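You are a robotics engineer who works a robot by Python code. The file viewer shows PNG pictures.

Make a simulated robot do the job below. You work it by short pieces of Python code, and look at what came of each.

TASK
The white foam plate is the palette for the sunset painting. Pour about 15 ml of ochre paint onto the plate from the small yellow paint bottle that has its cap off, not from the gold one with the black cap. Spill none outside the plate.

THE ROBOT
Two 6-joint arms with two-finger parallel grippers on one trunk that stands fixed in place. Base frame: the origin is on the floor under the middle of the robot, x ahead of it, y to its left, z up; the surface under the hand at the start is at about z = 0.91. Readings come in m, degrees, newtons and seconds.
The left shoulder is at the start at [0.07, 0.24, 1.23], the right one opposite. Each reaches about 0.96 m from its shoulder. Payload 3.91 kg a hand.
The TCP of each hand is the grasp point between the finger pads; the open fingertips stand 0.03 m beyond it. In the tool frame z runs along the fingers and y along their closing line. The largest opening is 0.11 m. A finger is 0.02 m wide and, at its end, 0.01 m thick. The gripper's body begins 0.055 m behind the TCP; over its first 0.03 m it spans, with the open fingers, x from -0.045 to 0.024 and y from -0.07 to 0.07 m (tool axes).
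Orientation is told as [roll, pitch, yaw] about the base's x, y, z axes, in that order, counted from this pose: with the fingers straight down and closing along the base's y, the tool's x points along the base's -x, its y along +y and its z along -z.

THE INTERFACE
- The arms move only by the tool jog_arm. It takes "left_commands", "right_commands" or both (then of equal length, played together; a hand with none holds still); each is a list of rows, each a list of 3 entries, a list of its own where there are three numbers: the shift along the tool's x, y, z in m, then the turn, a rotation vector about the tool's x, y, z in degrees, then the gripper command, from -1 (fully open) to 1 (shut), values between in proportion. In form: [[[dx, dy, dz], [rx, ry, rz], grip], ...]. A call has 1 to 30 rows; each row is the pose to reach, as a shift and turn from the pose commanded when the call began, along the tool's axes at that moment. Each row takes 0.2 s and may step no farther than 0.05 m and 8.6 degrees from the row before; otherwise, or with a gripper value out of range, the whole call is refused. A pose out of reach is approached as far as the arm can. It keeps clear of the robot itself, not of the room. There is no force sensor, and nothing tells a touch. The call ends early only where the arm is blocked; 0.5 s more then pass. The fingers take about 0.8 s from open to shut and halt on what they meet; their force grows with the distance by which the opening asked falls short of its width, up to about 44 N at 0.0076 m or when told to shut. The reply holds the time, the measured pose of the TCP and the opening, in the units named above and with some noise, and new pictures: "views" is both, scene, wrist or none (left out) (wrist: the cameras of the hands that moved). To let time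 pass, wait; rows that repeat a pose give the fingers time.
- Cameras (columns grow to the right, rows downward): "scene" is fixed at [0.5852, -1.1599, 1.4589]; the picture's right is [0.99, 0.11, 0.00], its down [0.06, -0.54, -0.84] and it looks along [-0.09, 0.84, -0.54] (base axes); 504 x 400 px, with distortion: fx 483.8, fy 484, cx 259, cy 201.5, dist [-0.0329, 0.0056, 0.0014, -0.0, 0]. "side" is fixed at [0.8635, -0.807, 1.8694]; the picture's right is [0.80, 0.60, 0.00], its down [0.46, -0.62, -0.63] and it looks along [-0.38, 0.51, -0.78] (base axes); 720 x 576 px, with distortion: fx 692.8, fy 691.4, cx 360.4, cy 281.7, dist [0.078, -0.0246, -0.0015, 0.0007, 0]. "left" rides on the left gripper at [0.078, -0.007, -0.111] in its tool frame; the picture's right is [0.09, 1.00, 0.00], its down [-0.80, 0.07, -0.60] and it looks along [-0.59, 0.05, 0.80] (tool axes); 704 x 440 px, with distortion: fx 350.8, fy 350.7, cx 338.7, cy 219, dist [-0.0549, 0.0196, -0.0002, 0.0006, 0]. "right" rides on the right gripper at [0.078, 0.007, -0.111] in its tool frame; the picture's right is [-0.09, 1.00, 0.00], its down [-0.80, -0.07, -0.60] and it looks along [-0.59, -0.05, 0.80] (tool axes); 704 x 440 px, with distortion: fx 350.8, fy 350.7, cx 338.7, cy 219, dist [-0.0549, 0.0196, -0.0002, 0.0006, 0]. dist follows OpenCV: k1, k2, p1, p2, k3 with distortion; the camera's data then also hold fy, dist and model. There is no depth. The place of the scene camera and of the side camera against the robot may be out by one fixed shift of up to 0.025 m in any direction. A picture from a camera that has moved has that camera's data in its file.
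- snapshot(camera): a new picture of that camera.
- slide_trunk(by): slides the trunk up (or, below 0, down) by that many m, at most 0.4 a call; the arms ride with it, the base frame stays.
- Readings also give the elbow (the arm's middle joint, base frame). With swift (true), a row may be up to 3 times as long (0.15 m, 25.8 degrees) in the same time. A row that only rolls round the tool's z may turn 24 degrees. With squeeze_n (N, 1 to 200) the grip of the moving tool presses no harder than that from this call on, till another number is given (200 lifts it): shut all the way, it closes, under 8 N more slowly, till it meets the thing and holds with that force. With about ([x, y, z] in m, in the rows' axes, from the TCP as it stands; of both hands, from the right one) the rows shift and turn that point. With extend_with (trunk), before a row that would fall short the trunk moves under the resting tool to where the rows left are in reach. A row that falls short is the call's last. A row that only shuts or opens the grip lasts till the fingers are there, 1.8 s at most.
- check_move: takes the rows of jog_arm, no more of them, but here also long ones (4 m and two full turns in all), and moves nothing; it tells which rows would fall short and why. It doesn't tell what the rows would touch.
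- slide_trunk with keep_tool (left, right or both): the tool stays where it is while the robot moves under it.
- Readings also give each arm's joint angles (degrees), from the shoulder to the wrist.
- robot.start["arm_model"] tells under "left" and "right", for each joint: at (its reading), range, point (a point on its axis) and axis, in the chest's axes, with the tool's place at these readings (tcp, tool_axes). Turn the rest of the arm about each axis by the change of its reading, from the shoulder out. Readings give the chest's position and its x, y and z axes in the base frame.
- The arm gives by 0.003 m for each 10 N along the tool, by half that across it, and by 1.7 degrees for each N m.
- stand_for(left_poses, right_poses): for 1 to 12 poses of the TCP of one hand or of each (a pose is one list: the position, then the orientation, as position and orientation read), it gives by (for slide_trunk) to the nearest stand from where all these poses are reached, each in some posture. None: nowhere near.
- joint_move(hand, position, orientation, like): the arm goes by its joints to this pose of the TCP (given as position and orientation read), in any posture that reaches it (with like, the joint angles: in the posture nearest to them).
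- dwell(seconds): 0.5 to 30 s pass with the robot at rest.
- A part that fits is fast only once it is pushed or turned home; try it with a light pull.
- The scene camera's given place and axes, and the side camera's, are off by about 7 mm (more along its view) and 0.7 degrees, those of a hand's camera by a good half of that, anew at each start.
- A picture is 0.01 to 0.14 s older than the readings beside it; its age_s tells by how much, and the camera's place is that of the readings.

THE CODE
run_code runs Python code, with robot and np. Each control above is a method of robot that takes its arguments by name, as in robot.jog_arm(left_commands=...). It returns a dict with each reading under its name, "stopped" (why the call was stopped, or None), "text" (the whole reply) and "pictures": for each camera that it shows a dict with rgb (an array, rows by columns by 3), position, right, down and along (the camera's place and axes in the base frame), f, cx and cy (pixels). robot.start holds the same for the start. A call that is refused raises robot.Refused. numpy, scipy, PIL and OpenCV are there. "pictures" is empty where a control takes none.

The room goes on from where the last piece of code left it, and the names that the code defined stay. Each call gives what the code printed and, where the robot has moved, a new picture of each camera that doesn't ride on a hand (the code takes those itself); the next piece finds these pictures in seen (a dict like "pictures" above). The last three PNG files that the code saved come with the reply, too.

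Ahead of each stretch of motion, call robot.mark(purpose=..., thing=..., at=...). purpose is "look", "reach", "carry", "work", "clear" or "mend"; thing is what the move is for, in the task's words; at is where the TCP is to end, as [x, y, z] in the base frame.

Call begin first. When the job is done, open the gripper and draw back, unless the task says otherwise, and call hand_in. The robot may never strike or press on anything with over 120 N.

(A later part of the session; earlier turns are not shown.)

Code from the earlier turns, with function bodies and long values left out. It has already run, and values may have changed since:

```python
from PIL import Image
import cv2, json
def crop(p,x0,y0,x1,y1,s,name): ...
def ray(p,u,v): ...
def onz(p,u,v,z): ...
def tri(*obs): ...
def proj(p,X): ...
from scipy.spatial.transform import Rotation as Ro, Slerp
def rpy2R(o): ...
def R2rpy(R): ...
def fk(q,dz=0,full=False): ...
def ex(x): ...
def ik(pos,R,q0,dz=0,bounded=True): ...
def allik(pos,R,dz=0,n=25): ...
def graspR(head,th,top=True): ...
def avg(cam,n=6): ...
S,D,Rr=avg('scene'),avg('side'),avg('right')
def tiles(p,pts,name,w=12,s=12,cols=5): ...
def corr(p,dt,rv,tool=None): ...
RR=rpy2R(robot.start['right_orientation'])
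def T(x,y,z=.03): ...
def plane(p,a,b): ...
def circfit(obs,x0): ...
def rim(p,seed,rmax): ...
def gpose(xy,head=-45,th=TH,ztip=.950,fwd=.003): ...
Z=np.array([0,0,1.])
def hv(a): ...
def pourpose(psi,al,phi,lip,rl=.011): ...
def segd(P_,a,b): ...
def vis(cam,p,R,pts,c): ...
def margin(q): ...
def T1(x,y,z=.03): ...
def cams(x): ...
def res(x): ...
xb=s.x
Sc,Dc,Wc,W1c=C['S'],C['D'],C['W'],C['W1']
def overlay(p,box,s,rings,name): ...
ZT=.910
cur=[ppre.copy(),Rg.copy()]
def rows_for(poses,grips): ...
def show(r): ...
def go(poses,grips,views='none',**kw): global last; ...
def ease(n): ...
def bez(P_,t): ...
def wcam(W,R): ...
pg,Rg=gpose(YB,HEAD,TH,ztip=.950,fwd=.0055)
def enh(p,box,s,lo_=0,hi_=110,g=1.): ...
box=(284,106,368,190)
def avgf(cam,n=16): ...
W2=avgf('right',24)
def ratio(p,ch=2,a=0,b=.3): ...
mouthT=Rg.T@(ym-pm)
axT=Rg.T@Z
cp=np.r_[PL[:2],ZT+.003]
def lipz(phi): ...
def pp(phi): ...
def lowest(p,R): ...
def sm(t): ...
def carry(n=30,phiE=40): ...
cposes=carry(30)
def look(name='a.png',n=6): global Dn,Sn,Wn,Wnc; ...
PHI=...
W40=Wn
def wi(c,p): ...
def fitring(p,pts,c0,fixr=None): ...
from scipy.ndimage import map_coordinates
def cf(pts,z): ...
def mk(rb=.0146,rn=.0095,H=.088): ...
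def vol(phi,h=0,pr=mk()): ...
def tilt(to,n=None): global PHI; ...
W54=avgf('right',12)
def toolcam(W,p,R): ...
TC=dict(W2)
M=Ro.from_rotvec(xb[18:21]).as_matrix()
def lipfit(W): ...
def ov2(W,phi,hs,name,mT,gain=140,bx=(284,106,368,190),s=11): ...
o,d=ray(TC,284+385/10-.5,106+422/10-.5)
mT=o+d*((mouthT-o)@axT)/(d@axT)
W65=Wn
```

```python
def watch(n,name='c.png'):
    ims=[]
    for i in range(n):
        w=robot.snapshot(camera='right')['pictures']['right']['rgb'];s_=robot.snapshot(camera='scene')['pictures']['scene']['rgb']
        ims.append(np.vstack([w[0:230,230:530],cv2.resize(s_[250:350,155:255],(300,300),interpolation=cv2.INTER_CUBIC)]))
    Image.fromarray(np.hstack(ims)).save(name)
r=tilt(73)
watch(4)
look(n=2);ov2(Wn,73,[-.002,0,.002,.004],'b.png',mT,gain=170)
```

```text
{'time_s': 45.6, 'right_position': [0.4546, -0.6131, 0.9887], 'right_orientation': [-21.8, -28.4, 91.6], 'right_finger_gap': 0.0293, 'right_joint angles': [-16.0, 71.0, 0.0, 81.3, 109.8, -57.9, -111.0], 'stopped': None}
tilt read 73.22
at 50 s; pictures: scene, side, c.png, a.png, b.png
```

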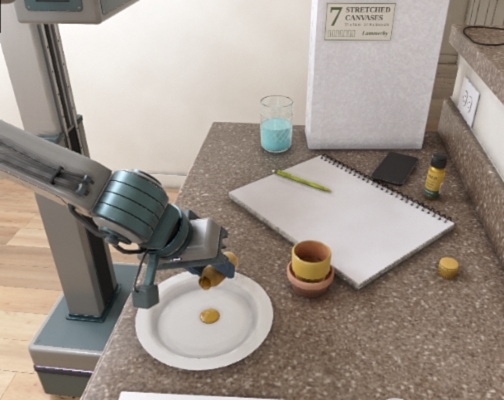

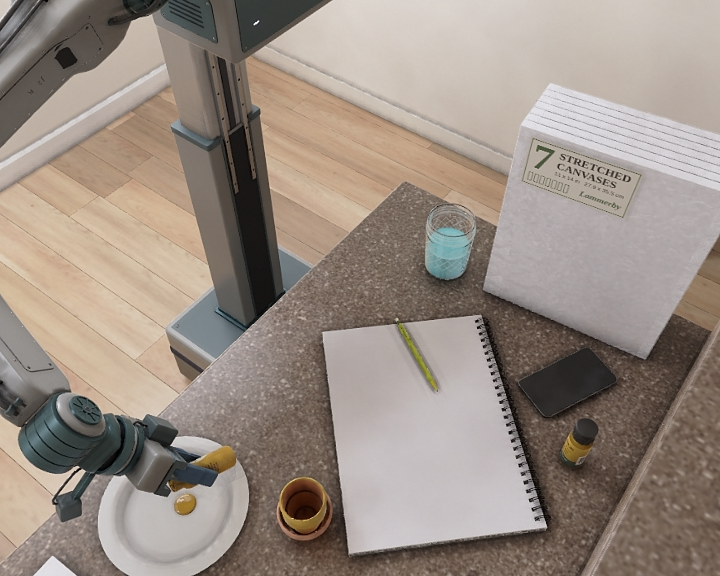

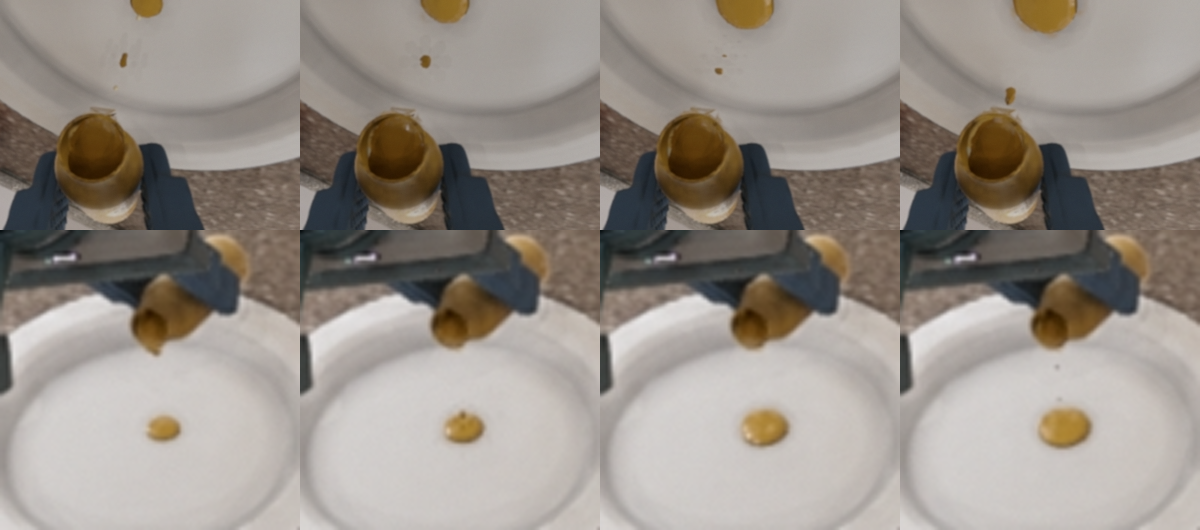

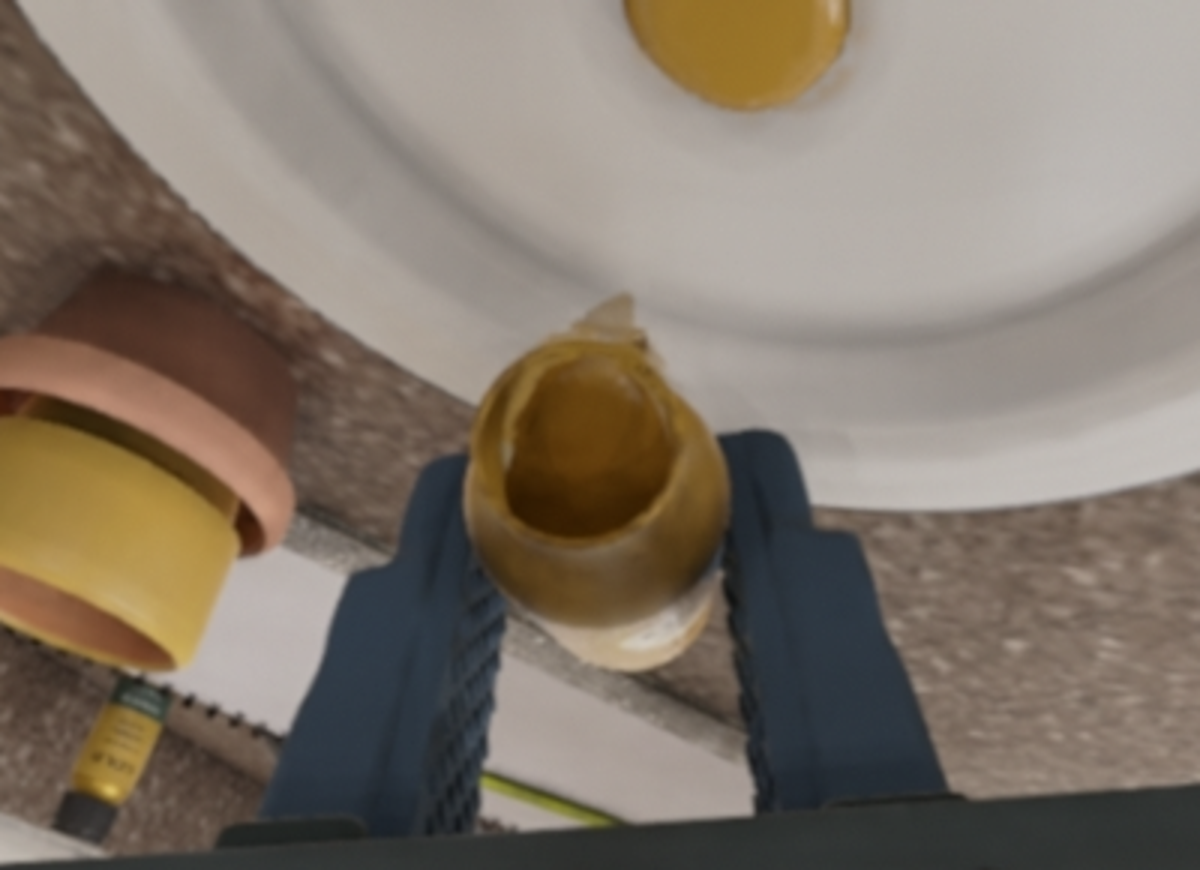

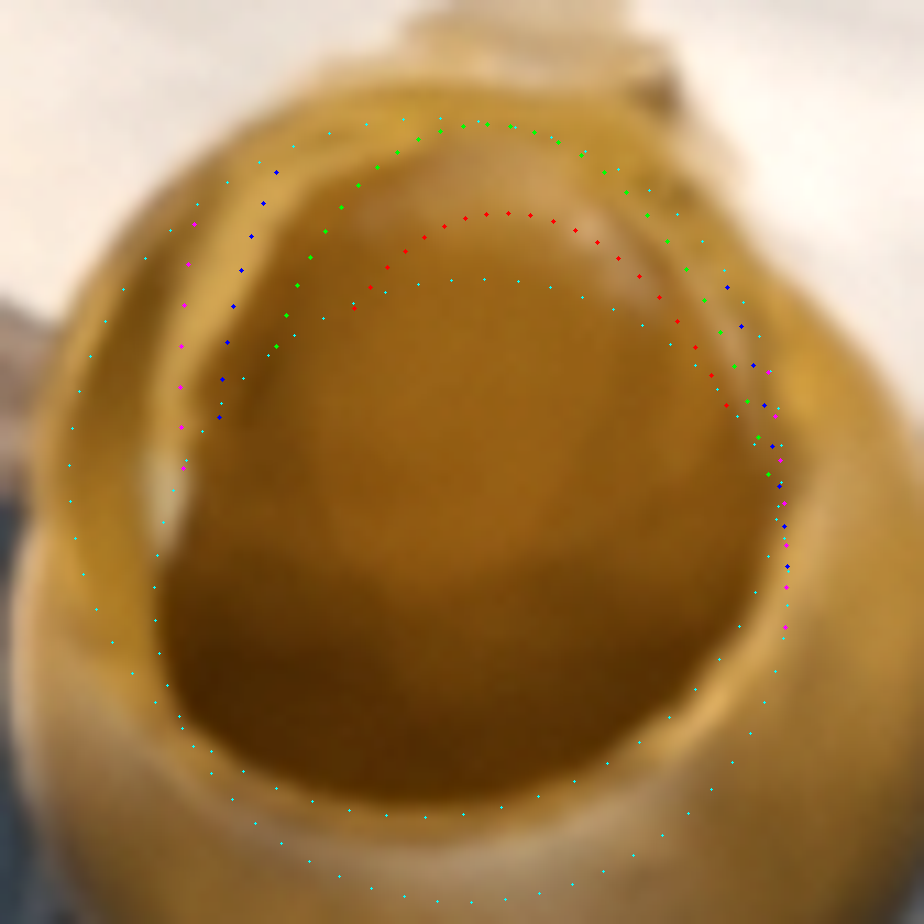

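```python
from scipy import ndimage as ndi
ZF=ZT+.005
def rect(cam,rgb,z=ZF,half=.075,st=.0005):
    g=np.arange(-half,half,st);X,Y=np.meshgrid(cp[0]+g,cp[1]-g)
    uv=proj(cam,np.stack([X.ravel(),Y.ravel(),np.full(X.size,z)],1)).reshape(*X.shape,2).astype(np.float32)
    return cv2.remap(rgb,uv[...,0],uv[...,1],cv2.INTER_CUBIC)
def puddle(cam,rgb):
    im=rect(cam,rgb);b=im[...,2].astype(float);y=im[...,0].astype(float)-b
    m=(y>35)&(b<130);lab,n=ndi.label(m);k=lab[146:156,150:160];k=np.bincount(k[k>0]).argmax() if (k>0).any() else -1
    m=ndi.binary_fill_holes(lab==k);m=ndi.binary_opening(m,iterations=6)
    if not m.any():return 0,0,im
    cols=np.where(m.any(0))[0];return m.sum()*.0025,(cols[-1]-cols[0]+1)*.5,im
for c,k in((Sc,'scene'),(Dc,'side')):print(k,puddle(c,seen[k]['rgb'])[:2])
import time
log=[]
def sample():
    w=robot.snapshot(camera='right')['pictures']['right'];s_=robot.snapshot(camera='scene')['pictures']['scene']
    a=puddle(Sc,s_['rgb']);log.append((PHI,w,s_,a));print('area cm2 %.1f width mm %.1f'%a[:2]);return w,s_,a
r=tilt(79.5,4)
ims=[]
for i in range(3):
    w,s_,a=sample();ims.append(np.vstack([w['rgb'][0:230,230:530],a[2]]))
Image.fromarray(np.hstack(ims)).save('a.png');ov2(w,79.5,[0,.002,.004,.006],'b.png',mT,gain=170)
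```

```text
scene (np.float64(6.8375), np.float64(30.0))
side (np.float64(6.26), np.float64(28.5))
{'time_s': 51.4, 'right_position': [0.4539, -0.6146, 0.9825], 'right_orientation': [-24.0, -34.5, 93.0], 'right_finger_gap': 0.0293, 'right_joint angles': [-14.0, 68.3, 0.0, 76.8, 115.8, -61.5, -116.7], 'stopped': None}
tilt read 79.60
area cm2 12.0 width mm 40.0
area cm2 14.7 width mm 44.0
area cm2 16.9 width mm 48.0
at 54 s; pictures: scene, side, a.png, b.png
```

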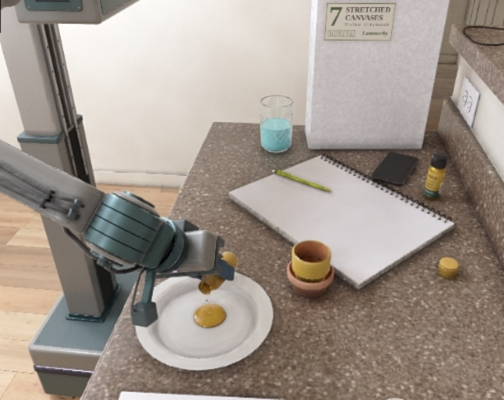

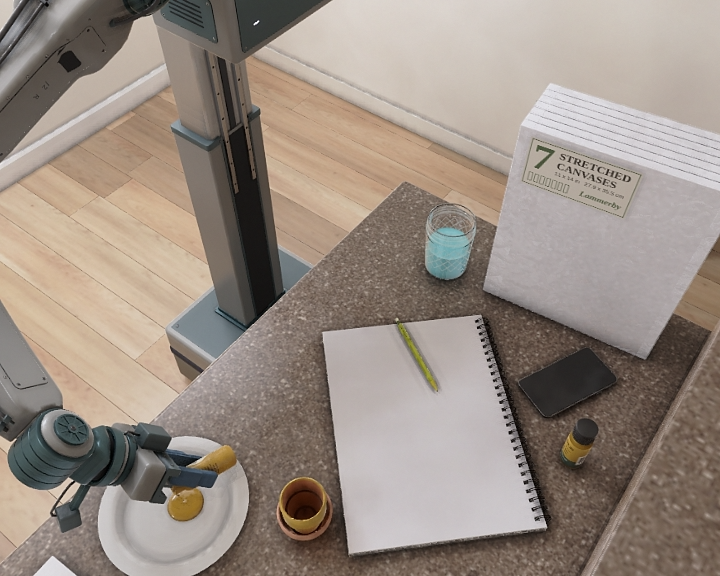

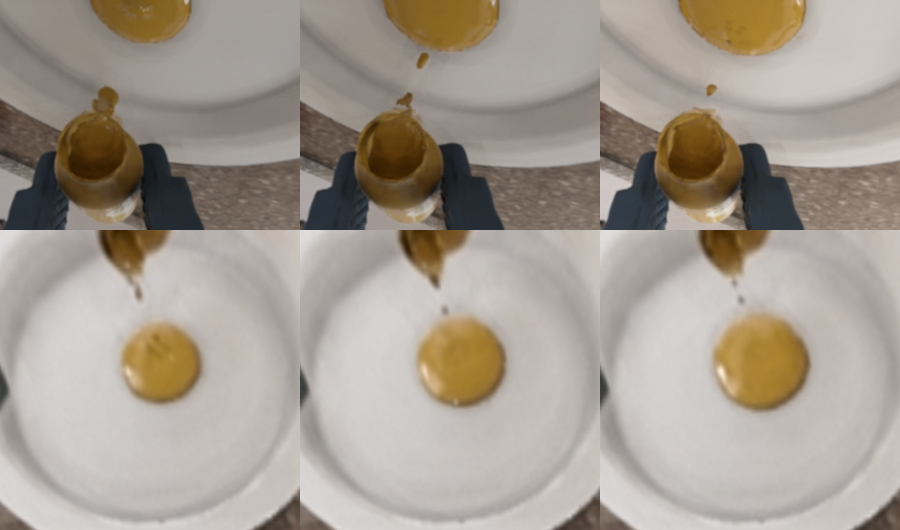

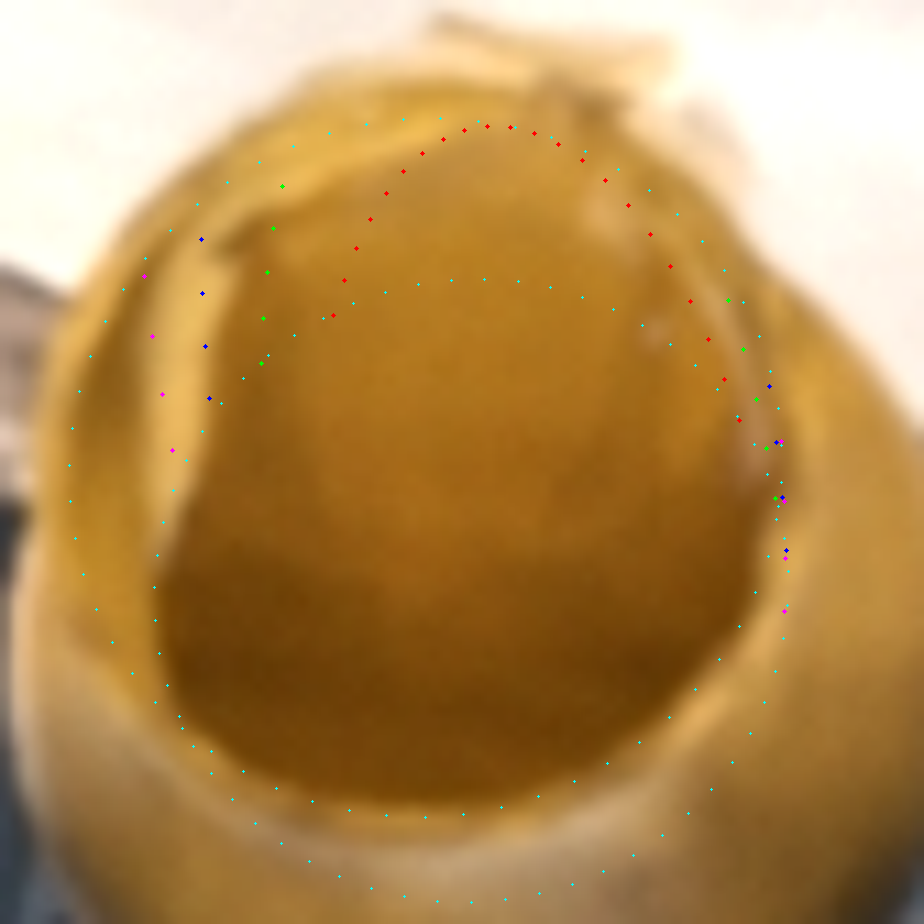

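```python
ims=[]
for i in range(6):
    w,s_,a=sample()
    if i%2:ims.append(np.vstack([w['rgb'][0:230,230:530],a[2]]))
Image.fromarray(np.hstack(ims)).save('a.png');ov2(w,79.5,[0,.001,.002,.003],'b.png',mT,gain=170)
print([round(vol(79.5,h),1) for h in(0,.001,.002,.003,.004)],vol(65,-.0014),vol(73,.0015))
```

```text
area cm2 23.6 width mm 56.0
area cm2 25.2 width mm 58.0
area cm2 26.4 width mm 59.0
area cm2 26.7 width mm 60.0
area cm2 27.7 width mm 60.5
area cm2 29.0 width mm 61.5
[np.float64(24.4), np.float64(26.7), np.float64(28.9), np.float64(31.2), np.float64(33.4)] 40.98507171019891 38.18406806401402
at 60 s; pictures: a.png, b.png
```

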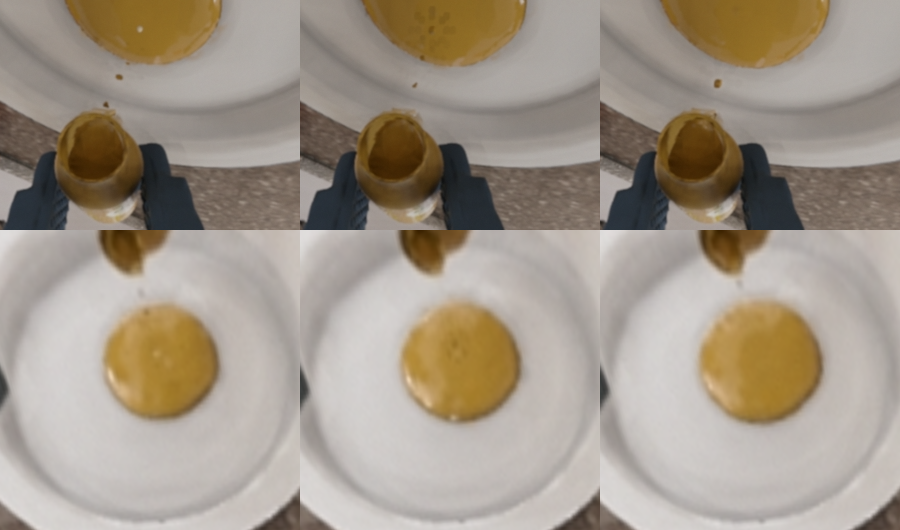

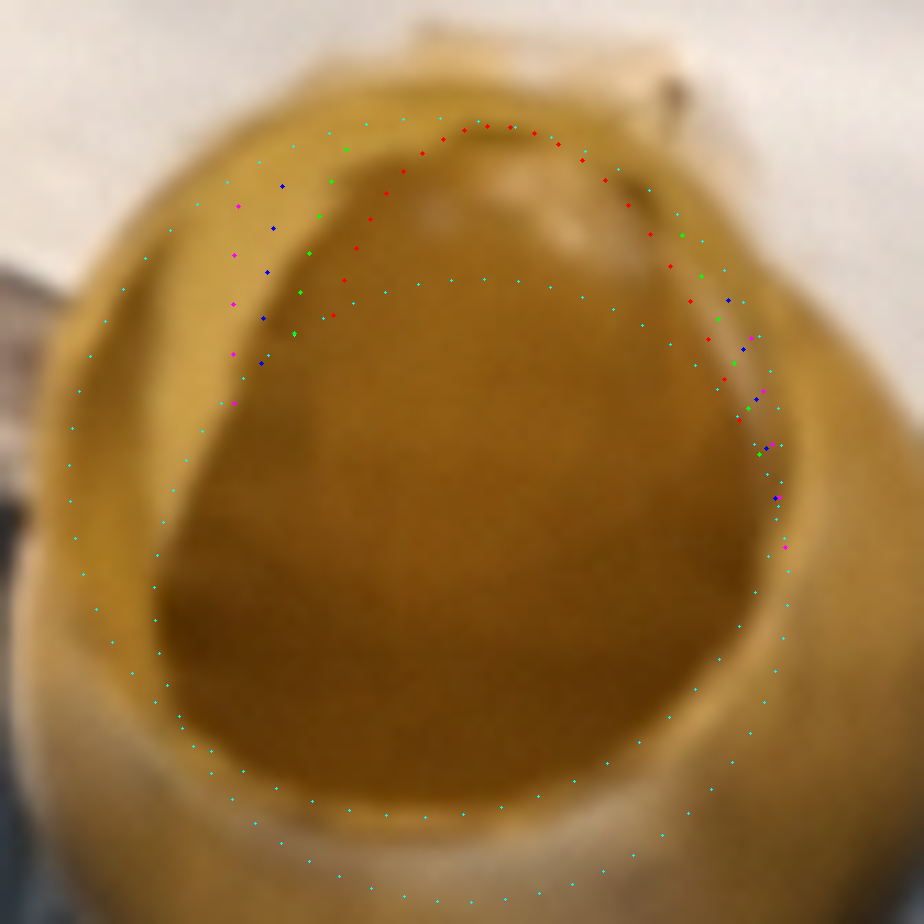

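```python
w,s_,a=sample();ov2(w,79.5,[0,.001,.002,.003],'c.png',mT,gain=170)
r=tilt(81,2)
ims=[]
for i in range(8):
    w,s_,a=sample();ims.append(np.vstack([w['rgb'][0:230,230:530],a[2]]))
    if a[0]>=34:break
Image.fromarray(np.hstack(ims[-4:])).save('a.png');ov2(w,81,[0,.001,.002,.003],'b.png',mT,gain=170)
print([round(41-vol(81,h),1) for h in(0,.001,.002,.003,.004)])
```

```text
area cm2 30.6 width mm 64.0
{'time_s': 64.2, 'right_position': [0.4545, -0.6152, 0.9804], 'right_orientation': [-24.5, -35.7, 93.3], 'right_finger_gap': 0.0295, 'right_joint angles': [-13.4, 67.6, 0.0, 75.8, 116.6, -62.4, -117.6], 'stopped': None}
tilt read 80.87
area cm2 31.6 width mm 65.0
area cm2 32.9 width mm 66.5
area cm2 33.8 width mm 67.5
area cm2 34.7 width mm 67.5
[np.float64(19.5), np.float64(17.2), np.float64(15.0), np.float64(12.7), np.float64(10.4)]
at 67 s; pictures: scene, side, c.png, a.png, b.png
```

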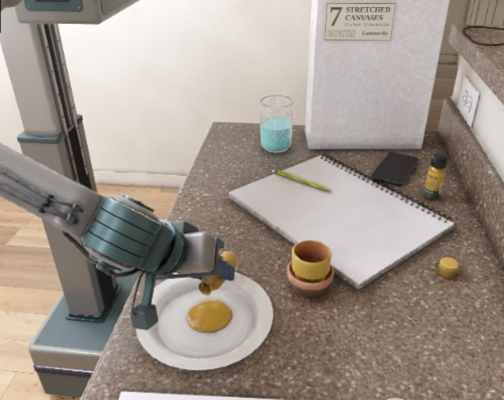

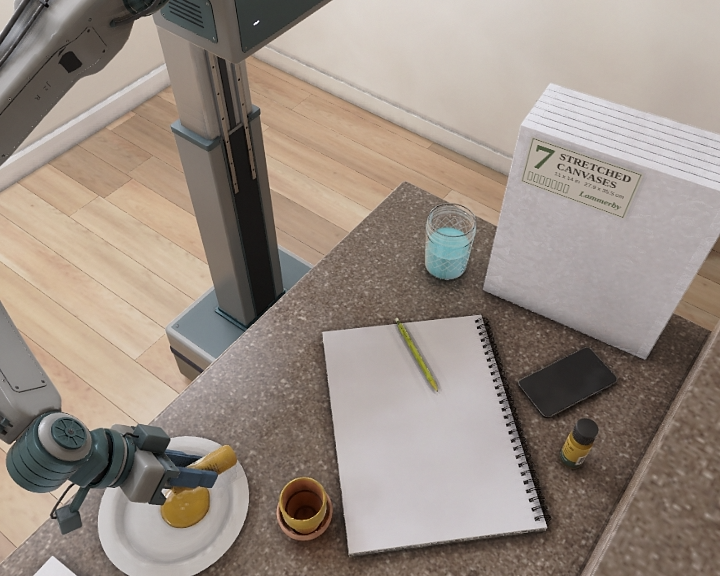

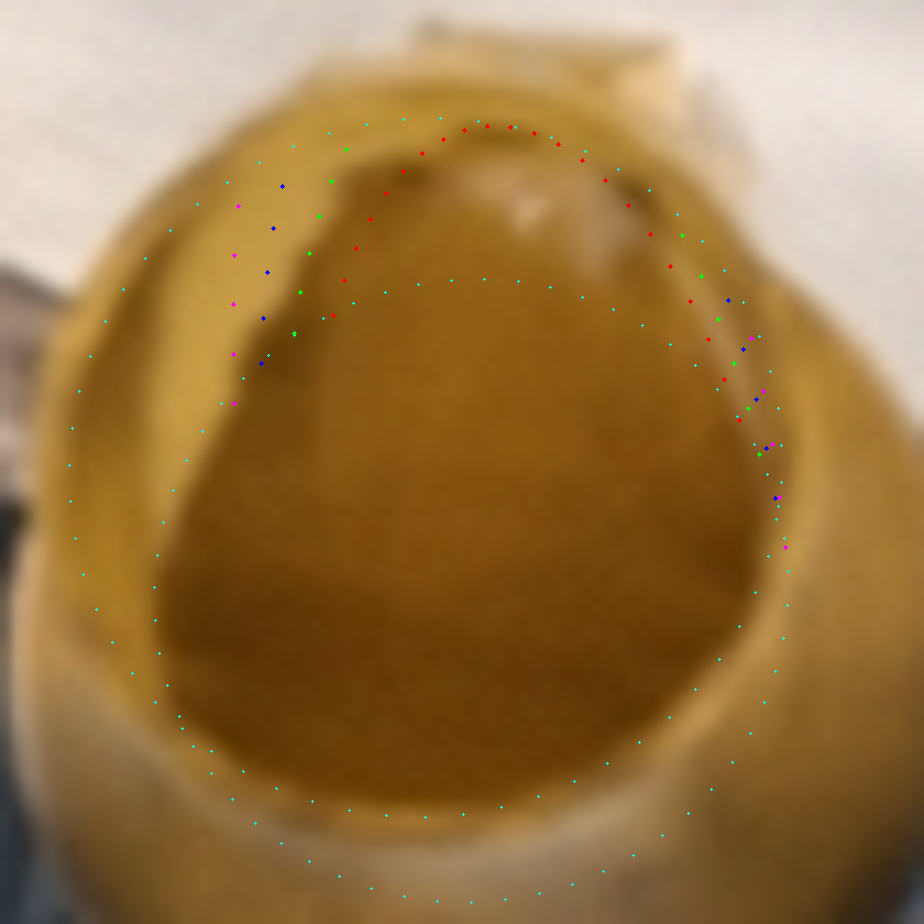

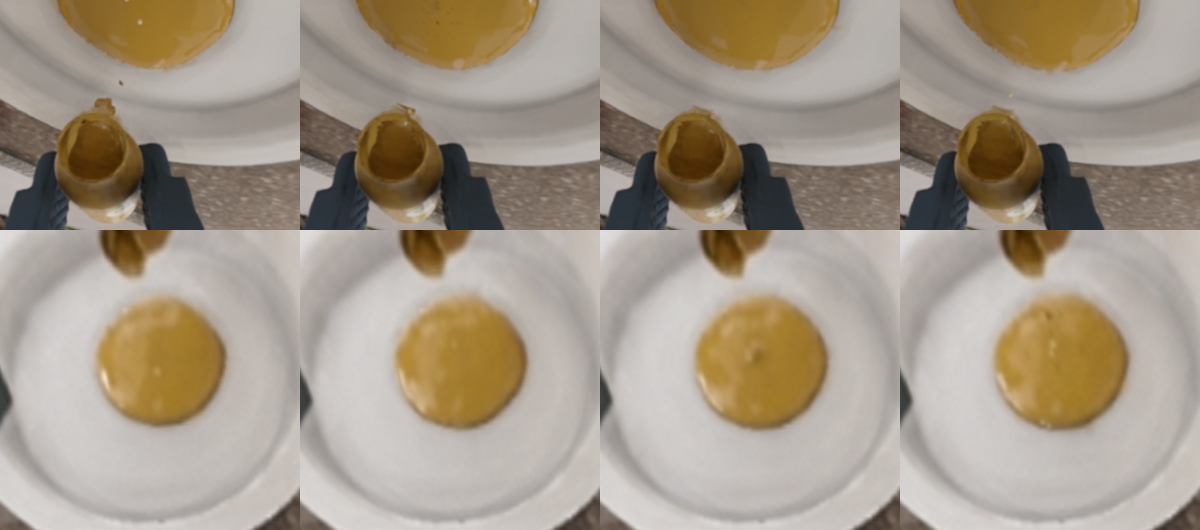

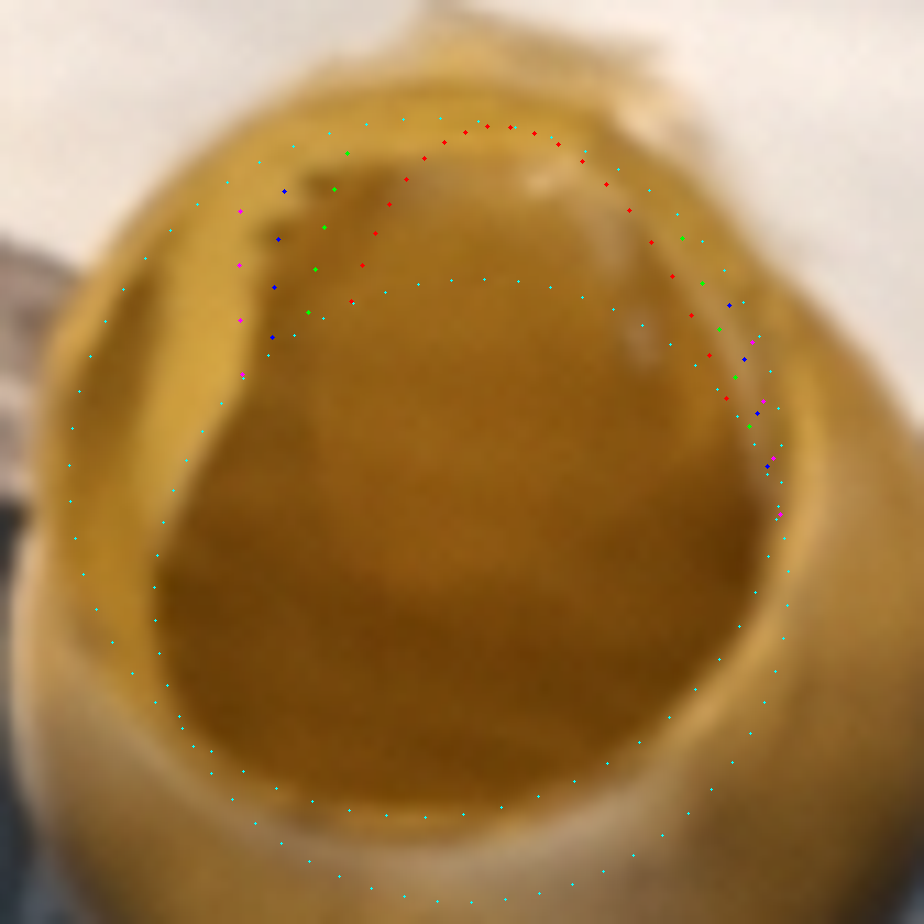

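```python
for i in range(4):
    w,s_,a=sample()
    if a[0]>=37.5:break
wend=w
poses=[pp(PHI+(40-PHI)*t) for t in ease(9)]
robot.mark(purpose='work',thing='end the pour of ochre paint',at=[float(v) for v in poses[-1][0]])
r=go(poses,1);PHI=40
ov2(wend,81,[0,.001,.002,.003],'b.png',mT,gain=170)
look(n=2)
Sn,Dn=avgf('scene',3),avgf('side',3)
a1,a2=puddle(Sc,Sn['rgb']),puddle(Dc,Dn['rgb']);print(a1[:2],a2[:2])
Image.fromarray(np.hstack([a1[2],a2[2]])).resize((1200,600),Image.BICUBIC).save('c.png')
```

```text
area cm2 36.6 width mm 70.5
area cm2 37.6 width mm 70.5
{'time_s': 73.8, 'right_position': [0.4552, -0.6099, 1.0076], 'right_orientation': [-12.7, 3.6, 89.8], 'right_finger_gap': 0.0295, 'right_joint angles': [-13.2, 71.3, 0.0, 98.5, 63.8, -67.5, -80.4], 'stopped': None}
(np.float64(36.2175), np.float64(72.0)) (np.float64(48.2525), np.float64(104.0))
at 77 s; pictures: scene, side, b.png, a.png, c.png
```

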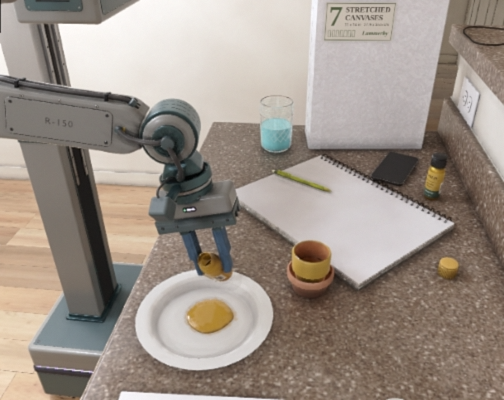

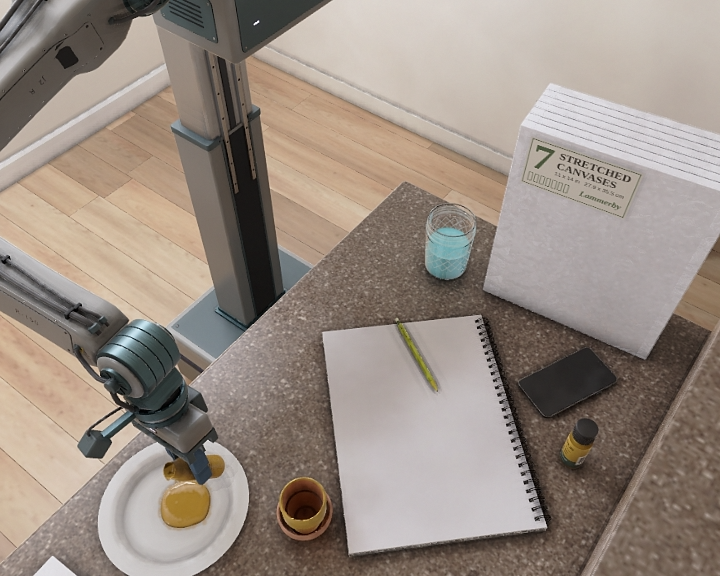

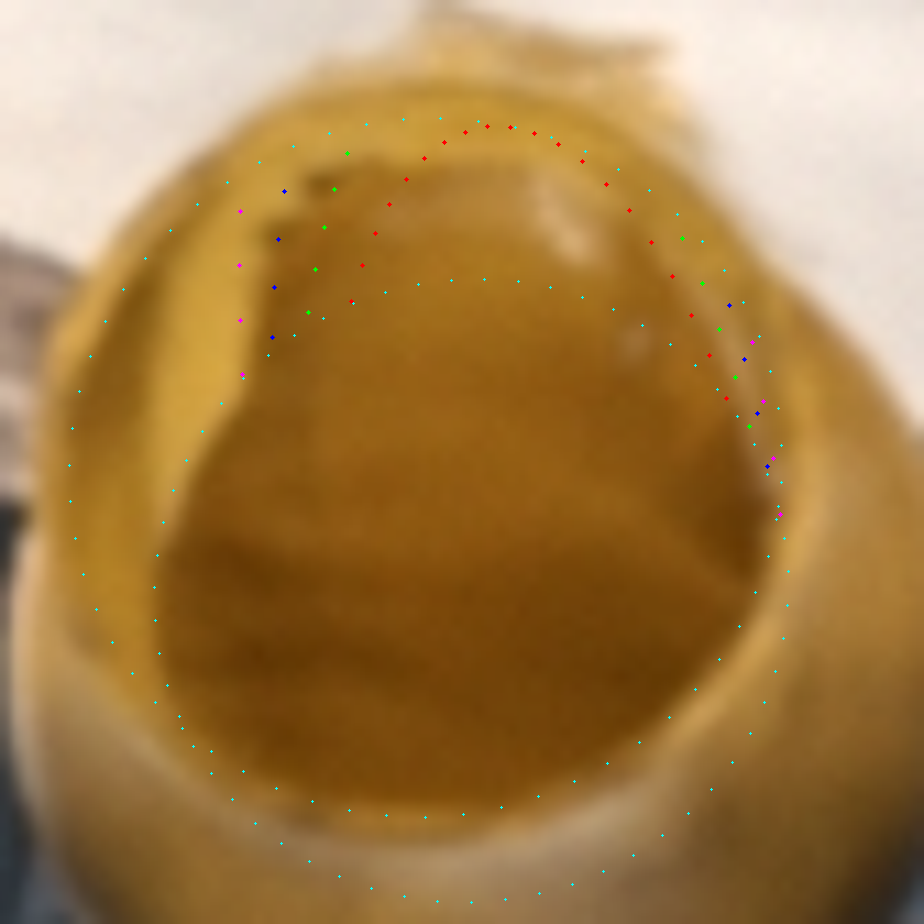

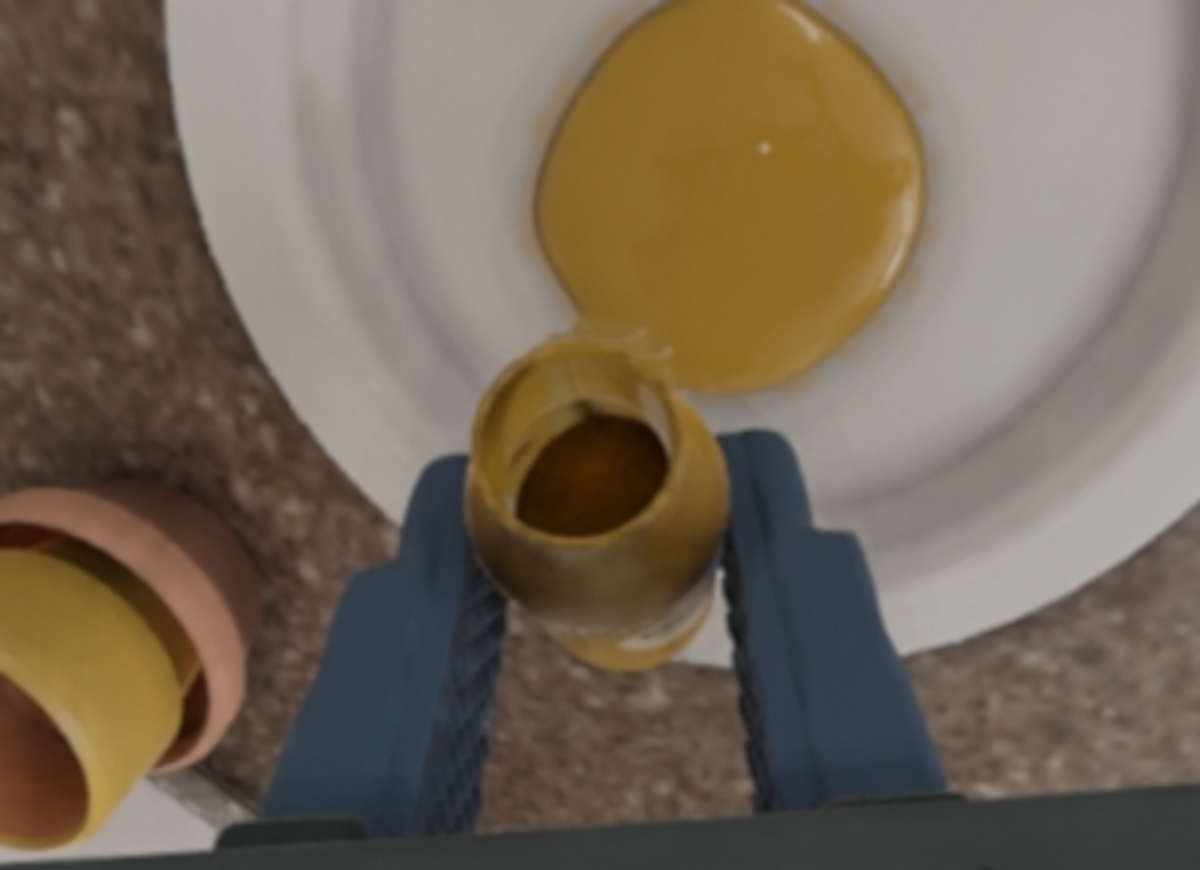

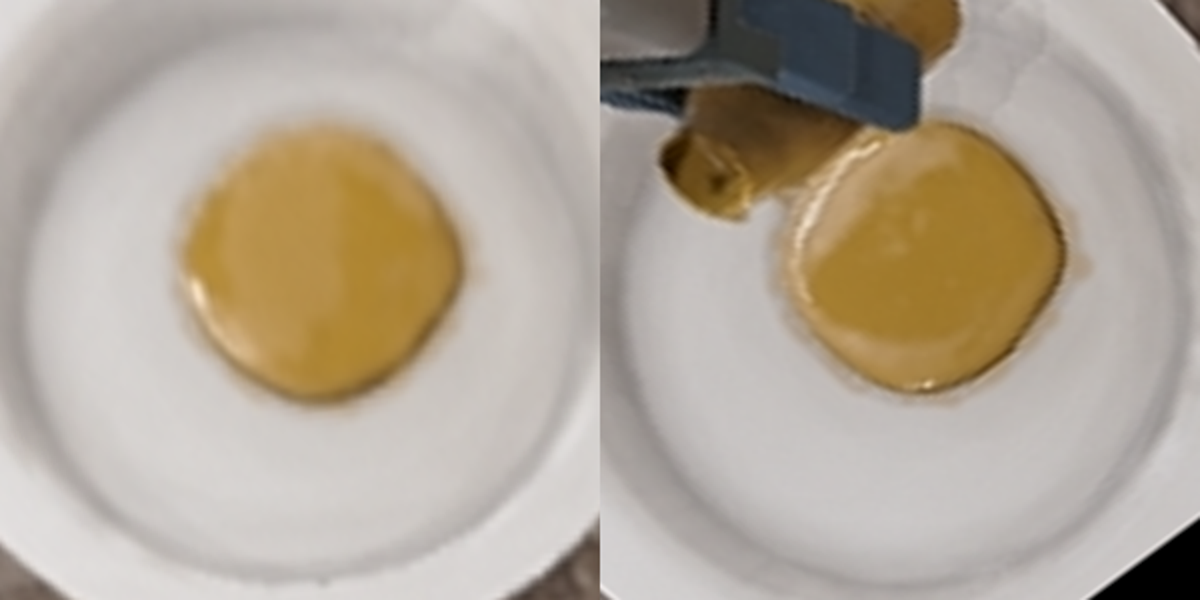

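```python
off=np.array([-.002,.003,-.0003])
back=cposes[::-1][1:]+[(pg,Rg)]
back=[(p+off*sm((i+1)/20),R) for i,(p,R) in enumerate(back)]
cm=robot.check_move(right_commands=rows_for(back,1))['text'];print(cm)
if 'every row' in cm:
    robot.mark(purpose='carry',thing='small yellow paint bottle',at=[float(v) for v in back[-1][0]])
    r=go(back,1)
    look(n=3);crop(robot.snapshot(camera='scene')['pictures']['scene'],380,120,470,215,9,'b.png')
```

```text
every row is in reach
{'time_s': 87.1, 'right_position': [0.8199, -0.2132, 0.9722], 'right_orientation': [0.3, 42.0, 138.3], 'right_finger_gap': 0.0295, 'right_joint angles': [43.7, -9.6, 0.0, 48.3, -40.2, -65.6, -125.1], 'stopped': None}
at 87 s; pictures: scene, side, a.png, b.png
```

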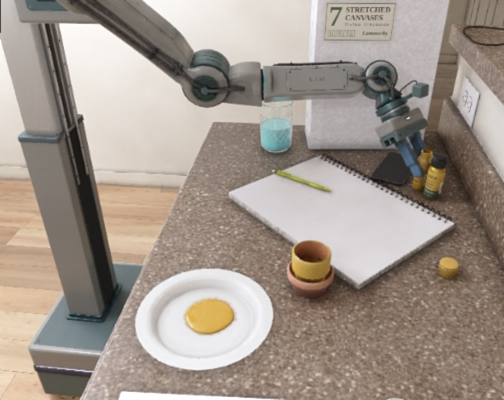

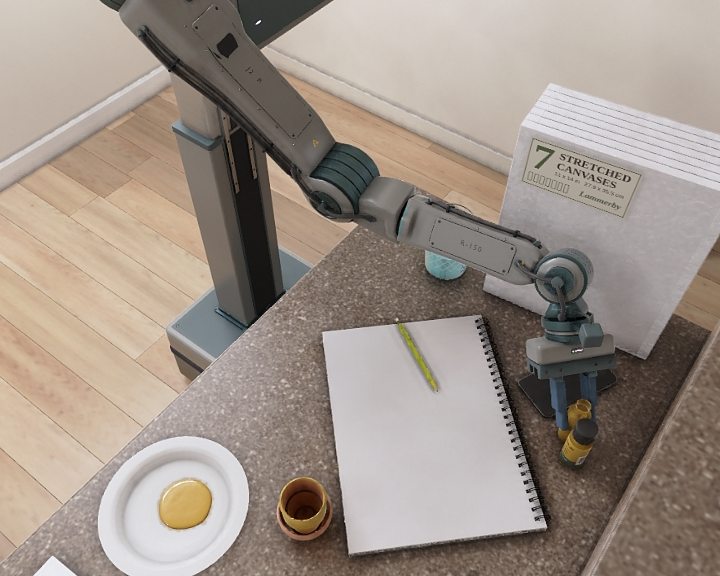

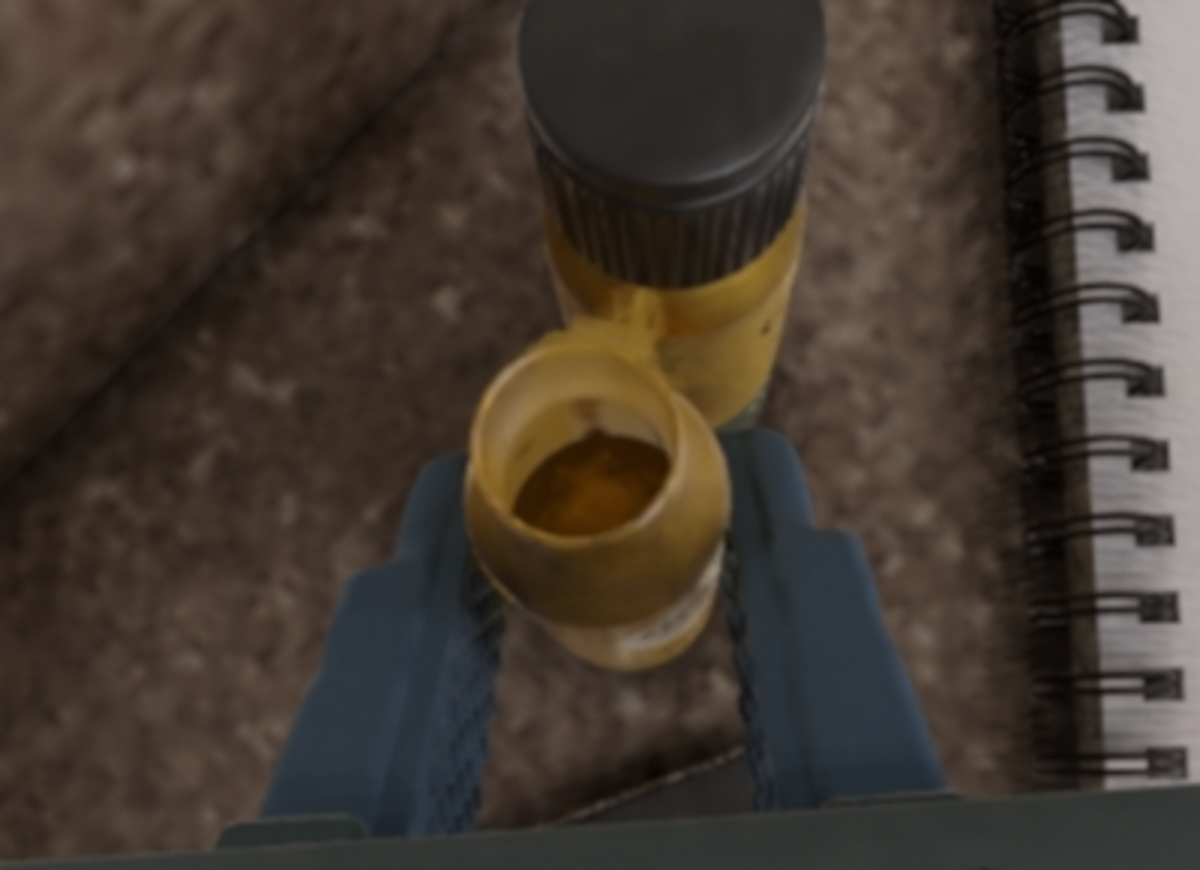

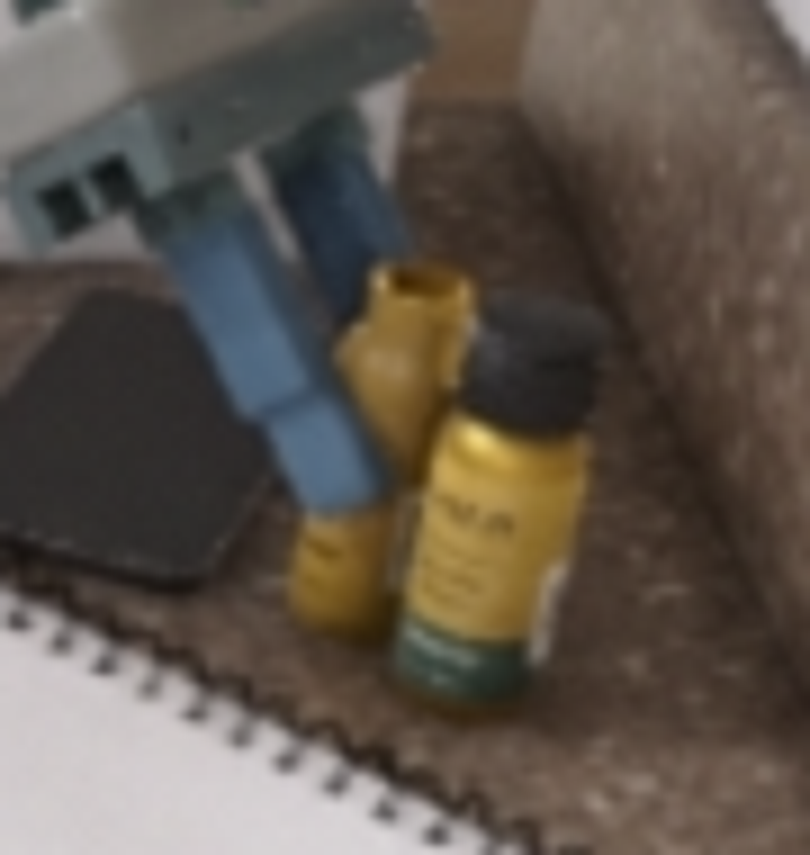

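```python
ps=cur[0].copy();pend=ps+[-.09,-.04,.14]
poses=[(ps,Rg)]+[(bez([ps,ps+[0,0,.05],ps+[-.005,0,.10],pend],t),Rg) for t in ease(10)]
g=1-2*.066/.11;grips=[g]+[g+(-1-g)*sm((i-3)/5) for i in range(10)]
robot.mark(purpose='clear',thing='small yellow paint bottle',at=[float(v) for v in pend])
r=go(poses,grips)
Sn,Dn=avgf('scene',4),avgf('side',4)
a1,a2=puddle(Sc,Sn['rgb']),puddle(Dc,Dn['rgb']);print(a1[:2],a2[:2])
Image.fromarray(Dn['rgb']).crop((60,280,660,576)).resize((1500,740),Image.BICUBIC).save('a.png')
Image.fromarray(Sn['rgb']).crop((110,120,490,400)).resize((1330,980),Image.BICUBIC).save('b.png')
Image.fromarray(avg('right',3)['rgb']).resize((1408,880),Image.BICUBIC).save('c.png')
```

```text
{'time_s': 90.5, 'right_position': [0.7304, -0.2528, 1.1138], 'right_orientation': [-0.1, 42.1, 138.0], 'right_finger_gap': 0.1101, 'right_joint angles': [34.8, -9.2, 0.0, 87.7, -35.8, -88.8, -145.3], 'stopped': None}
(np.float64(37.9125), np.float64(73.0)) (np.float64(34.295), np.float64(65.5))
at 91 s; pictures: scene, side, a.png, b.png, c.png
```

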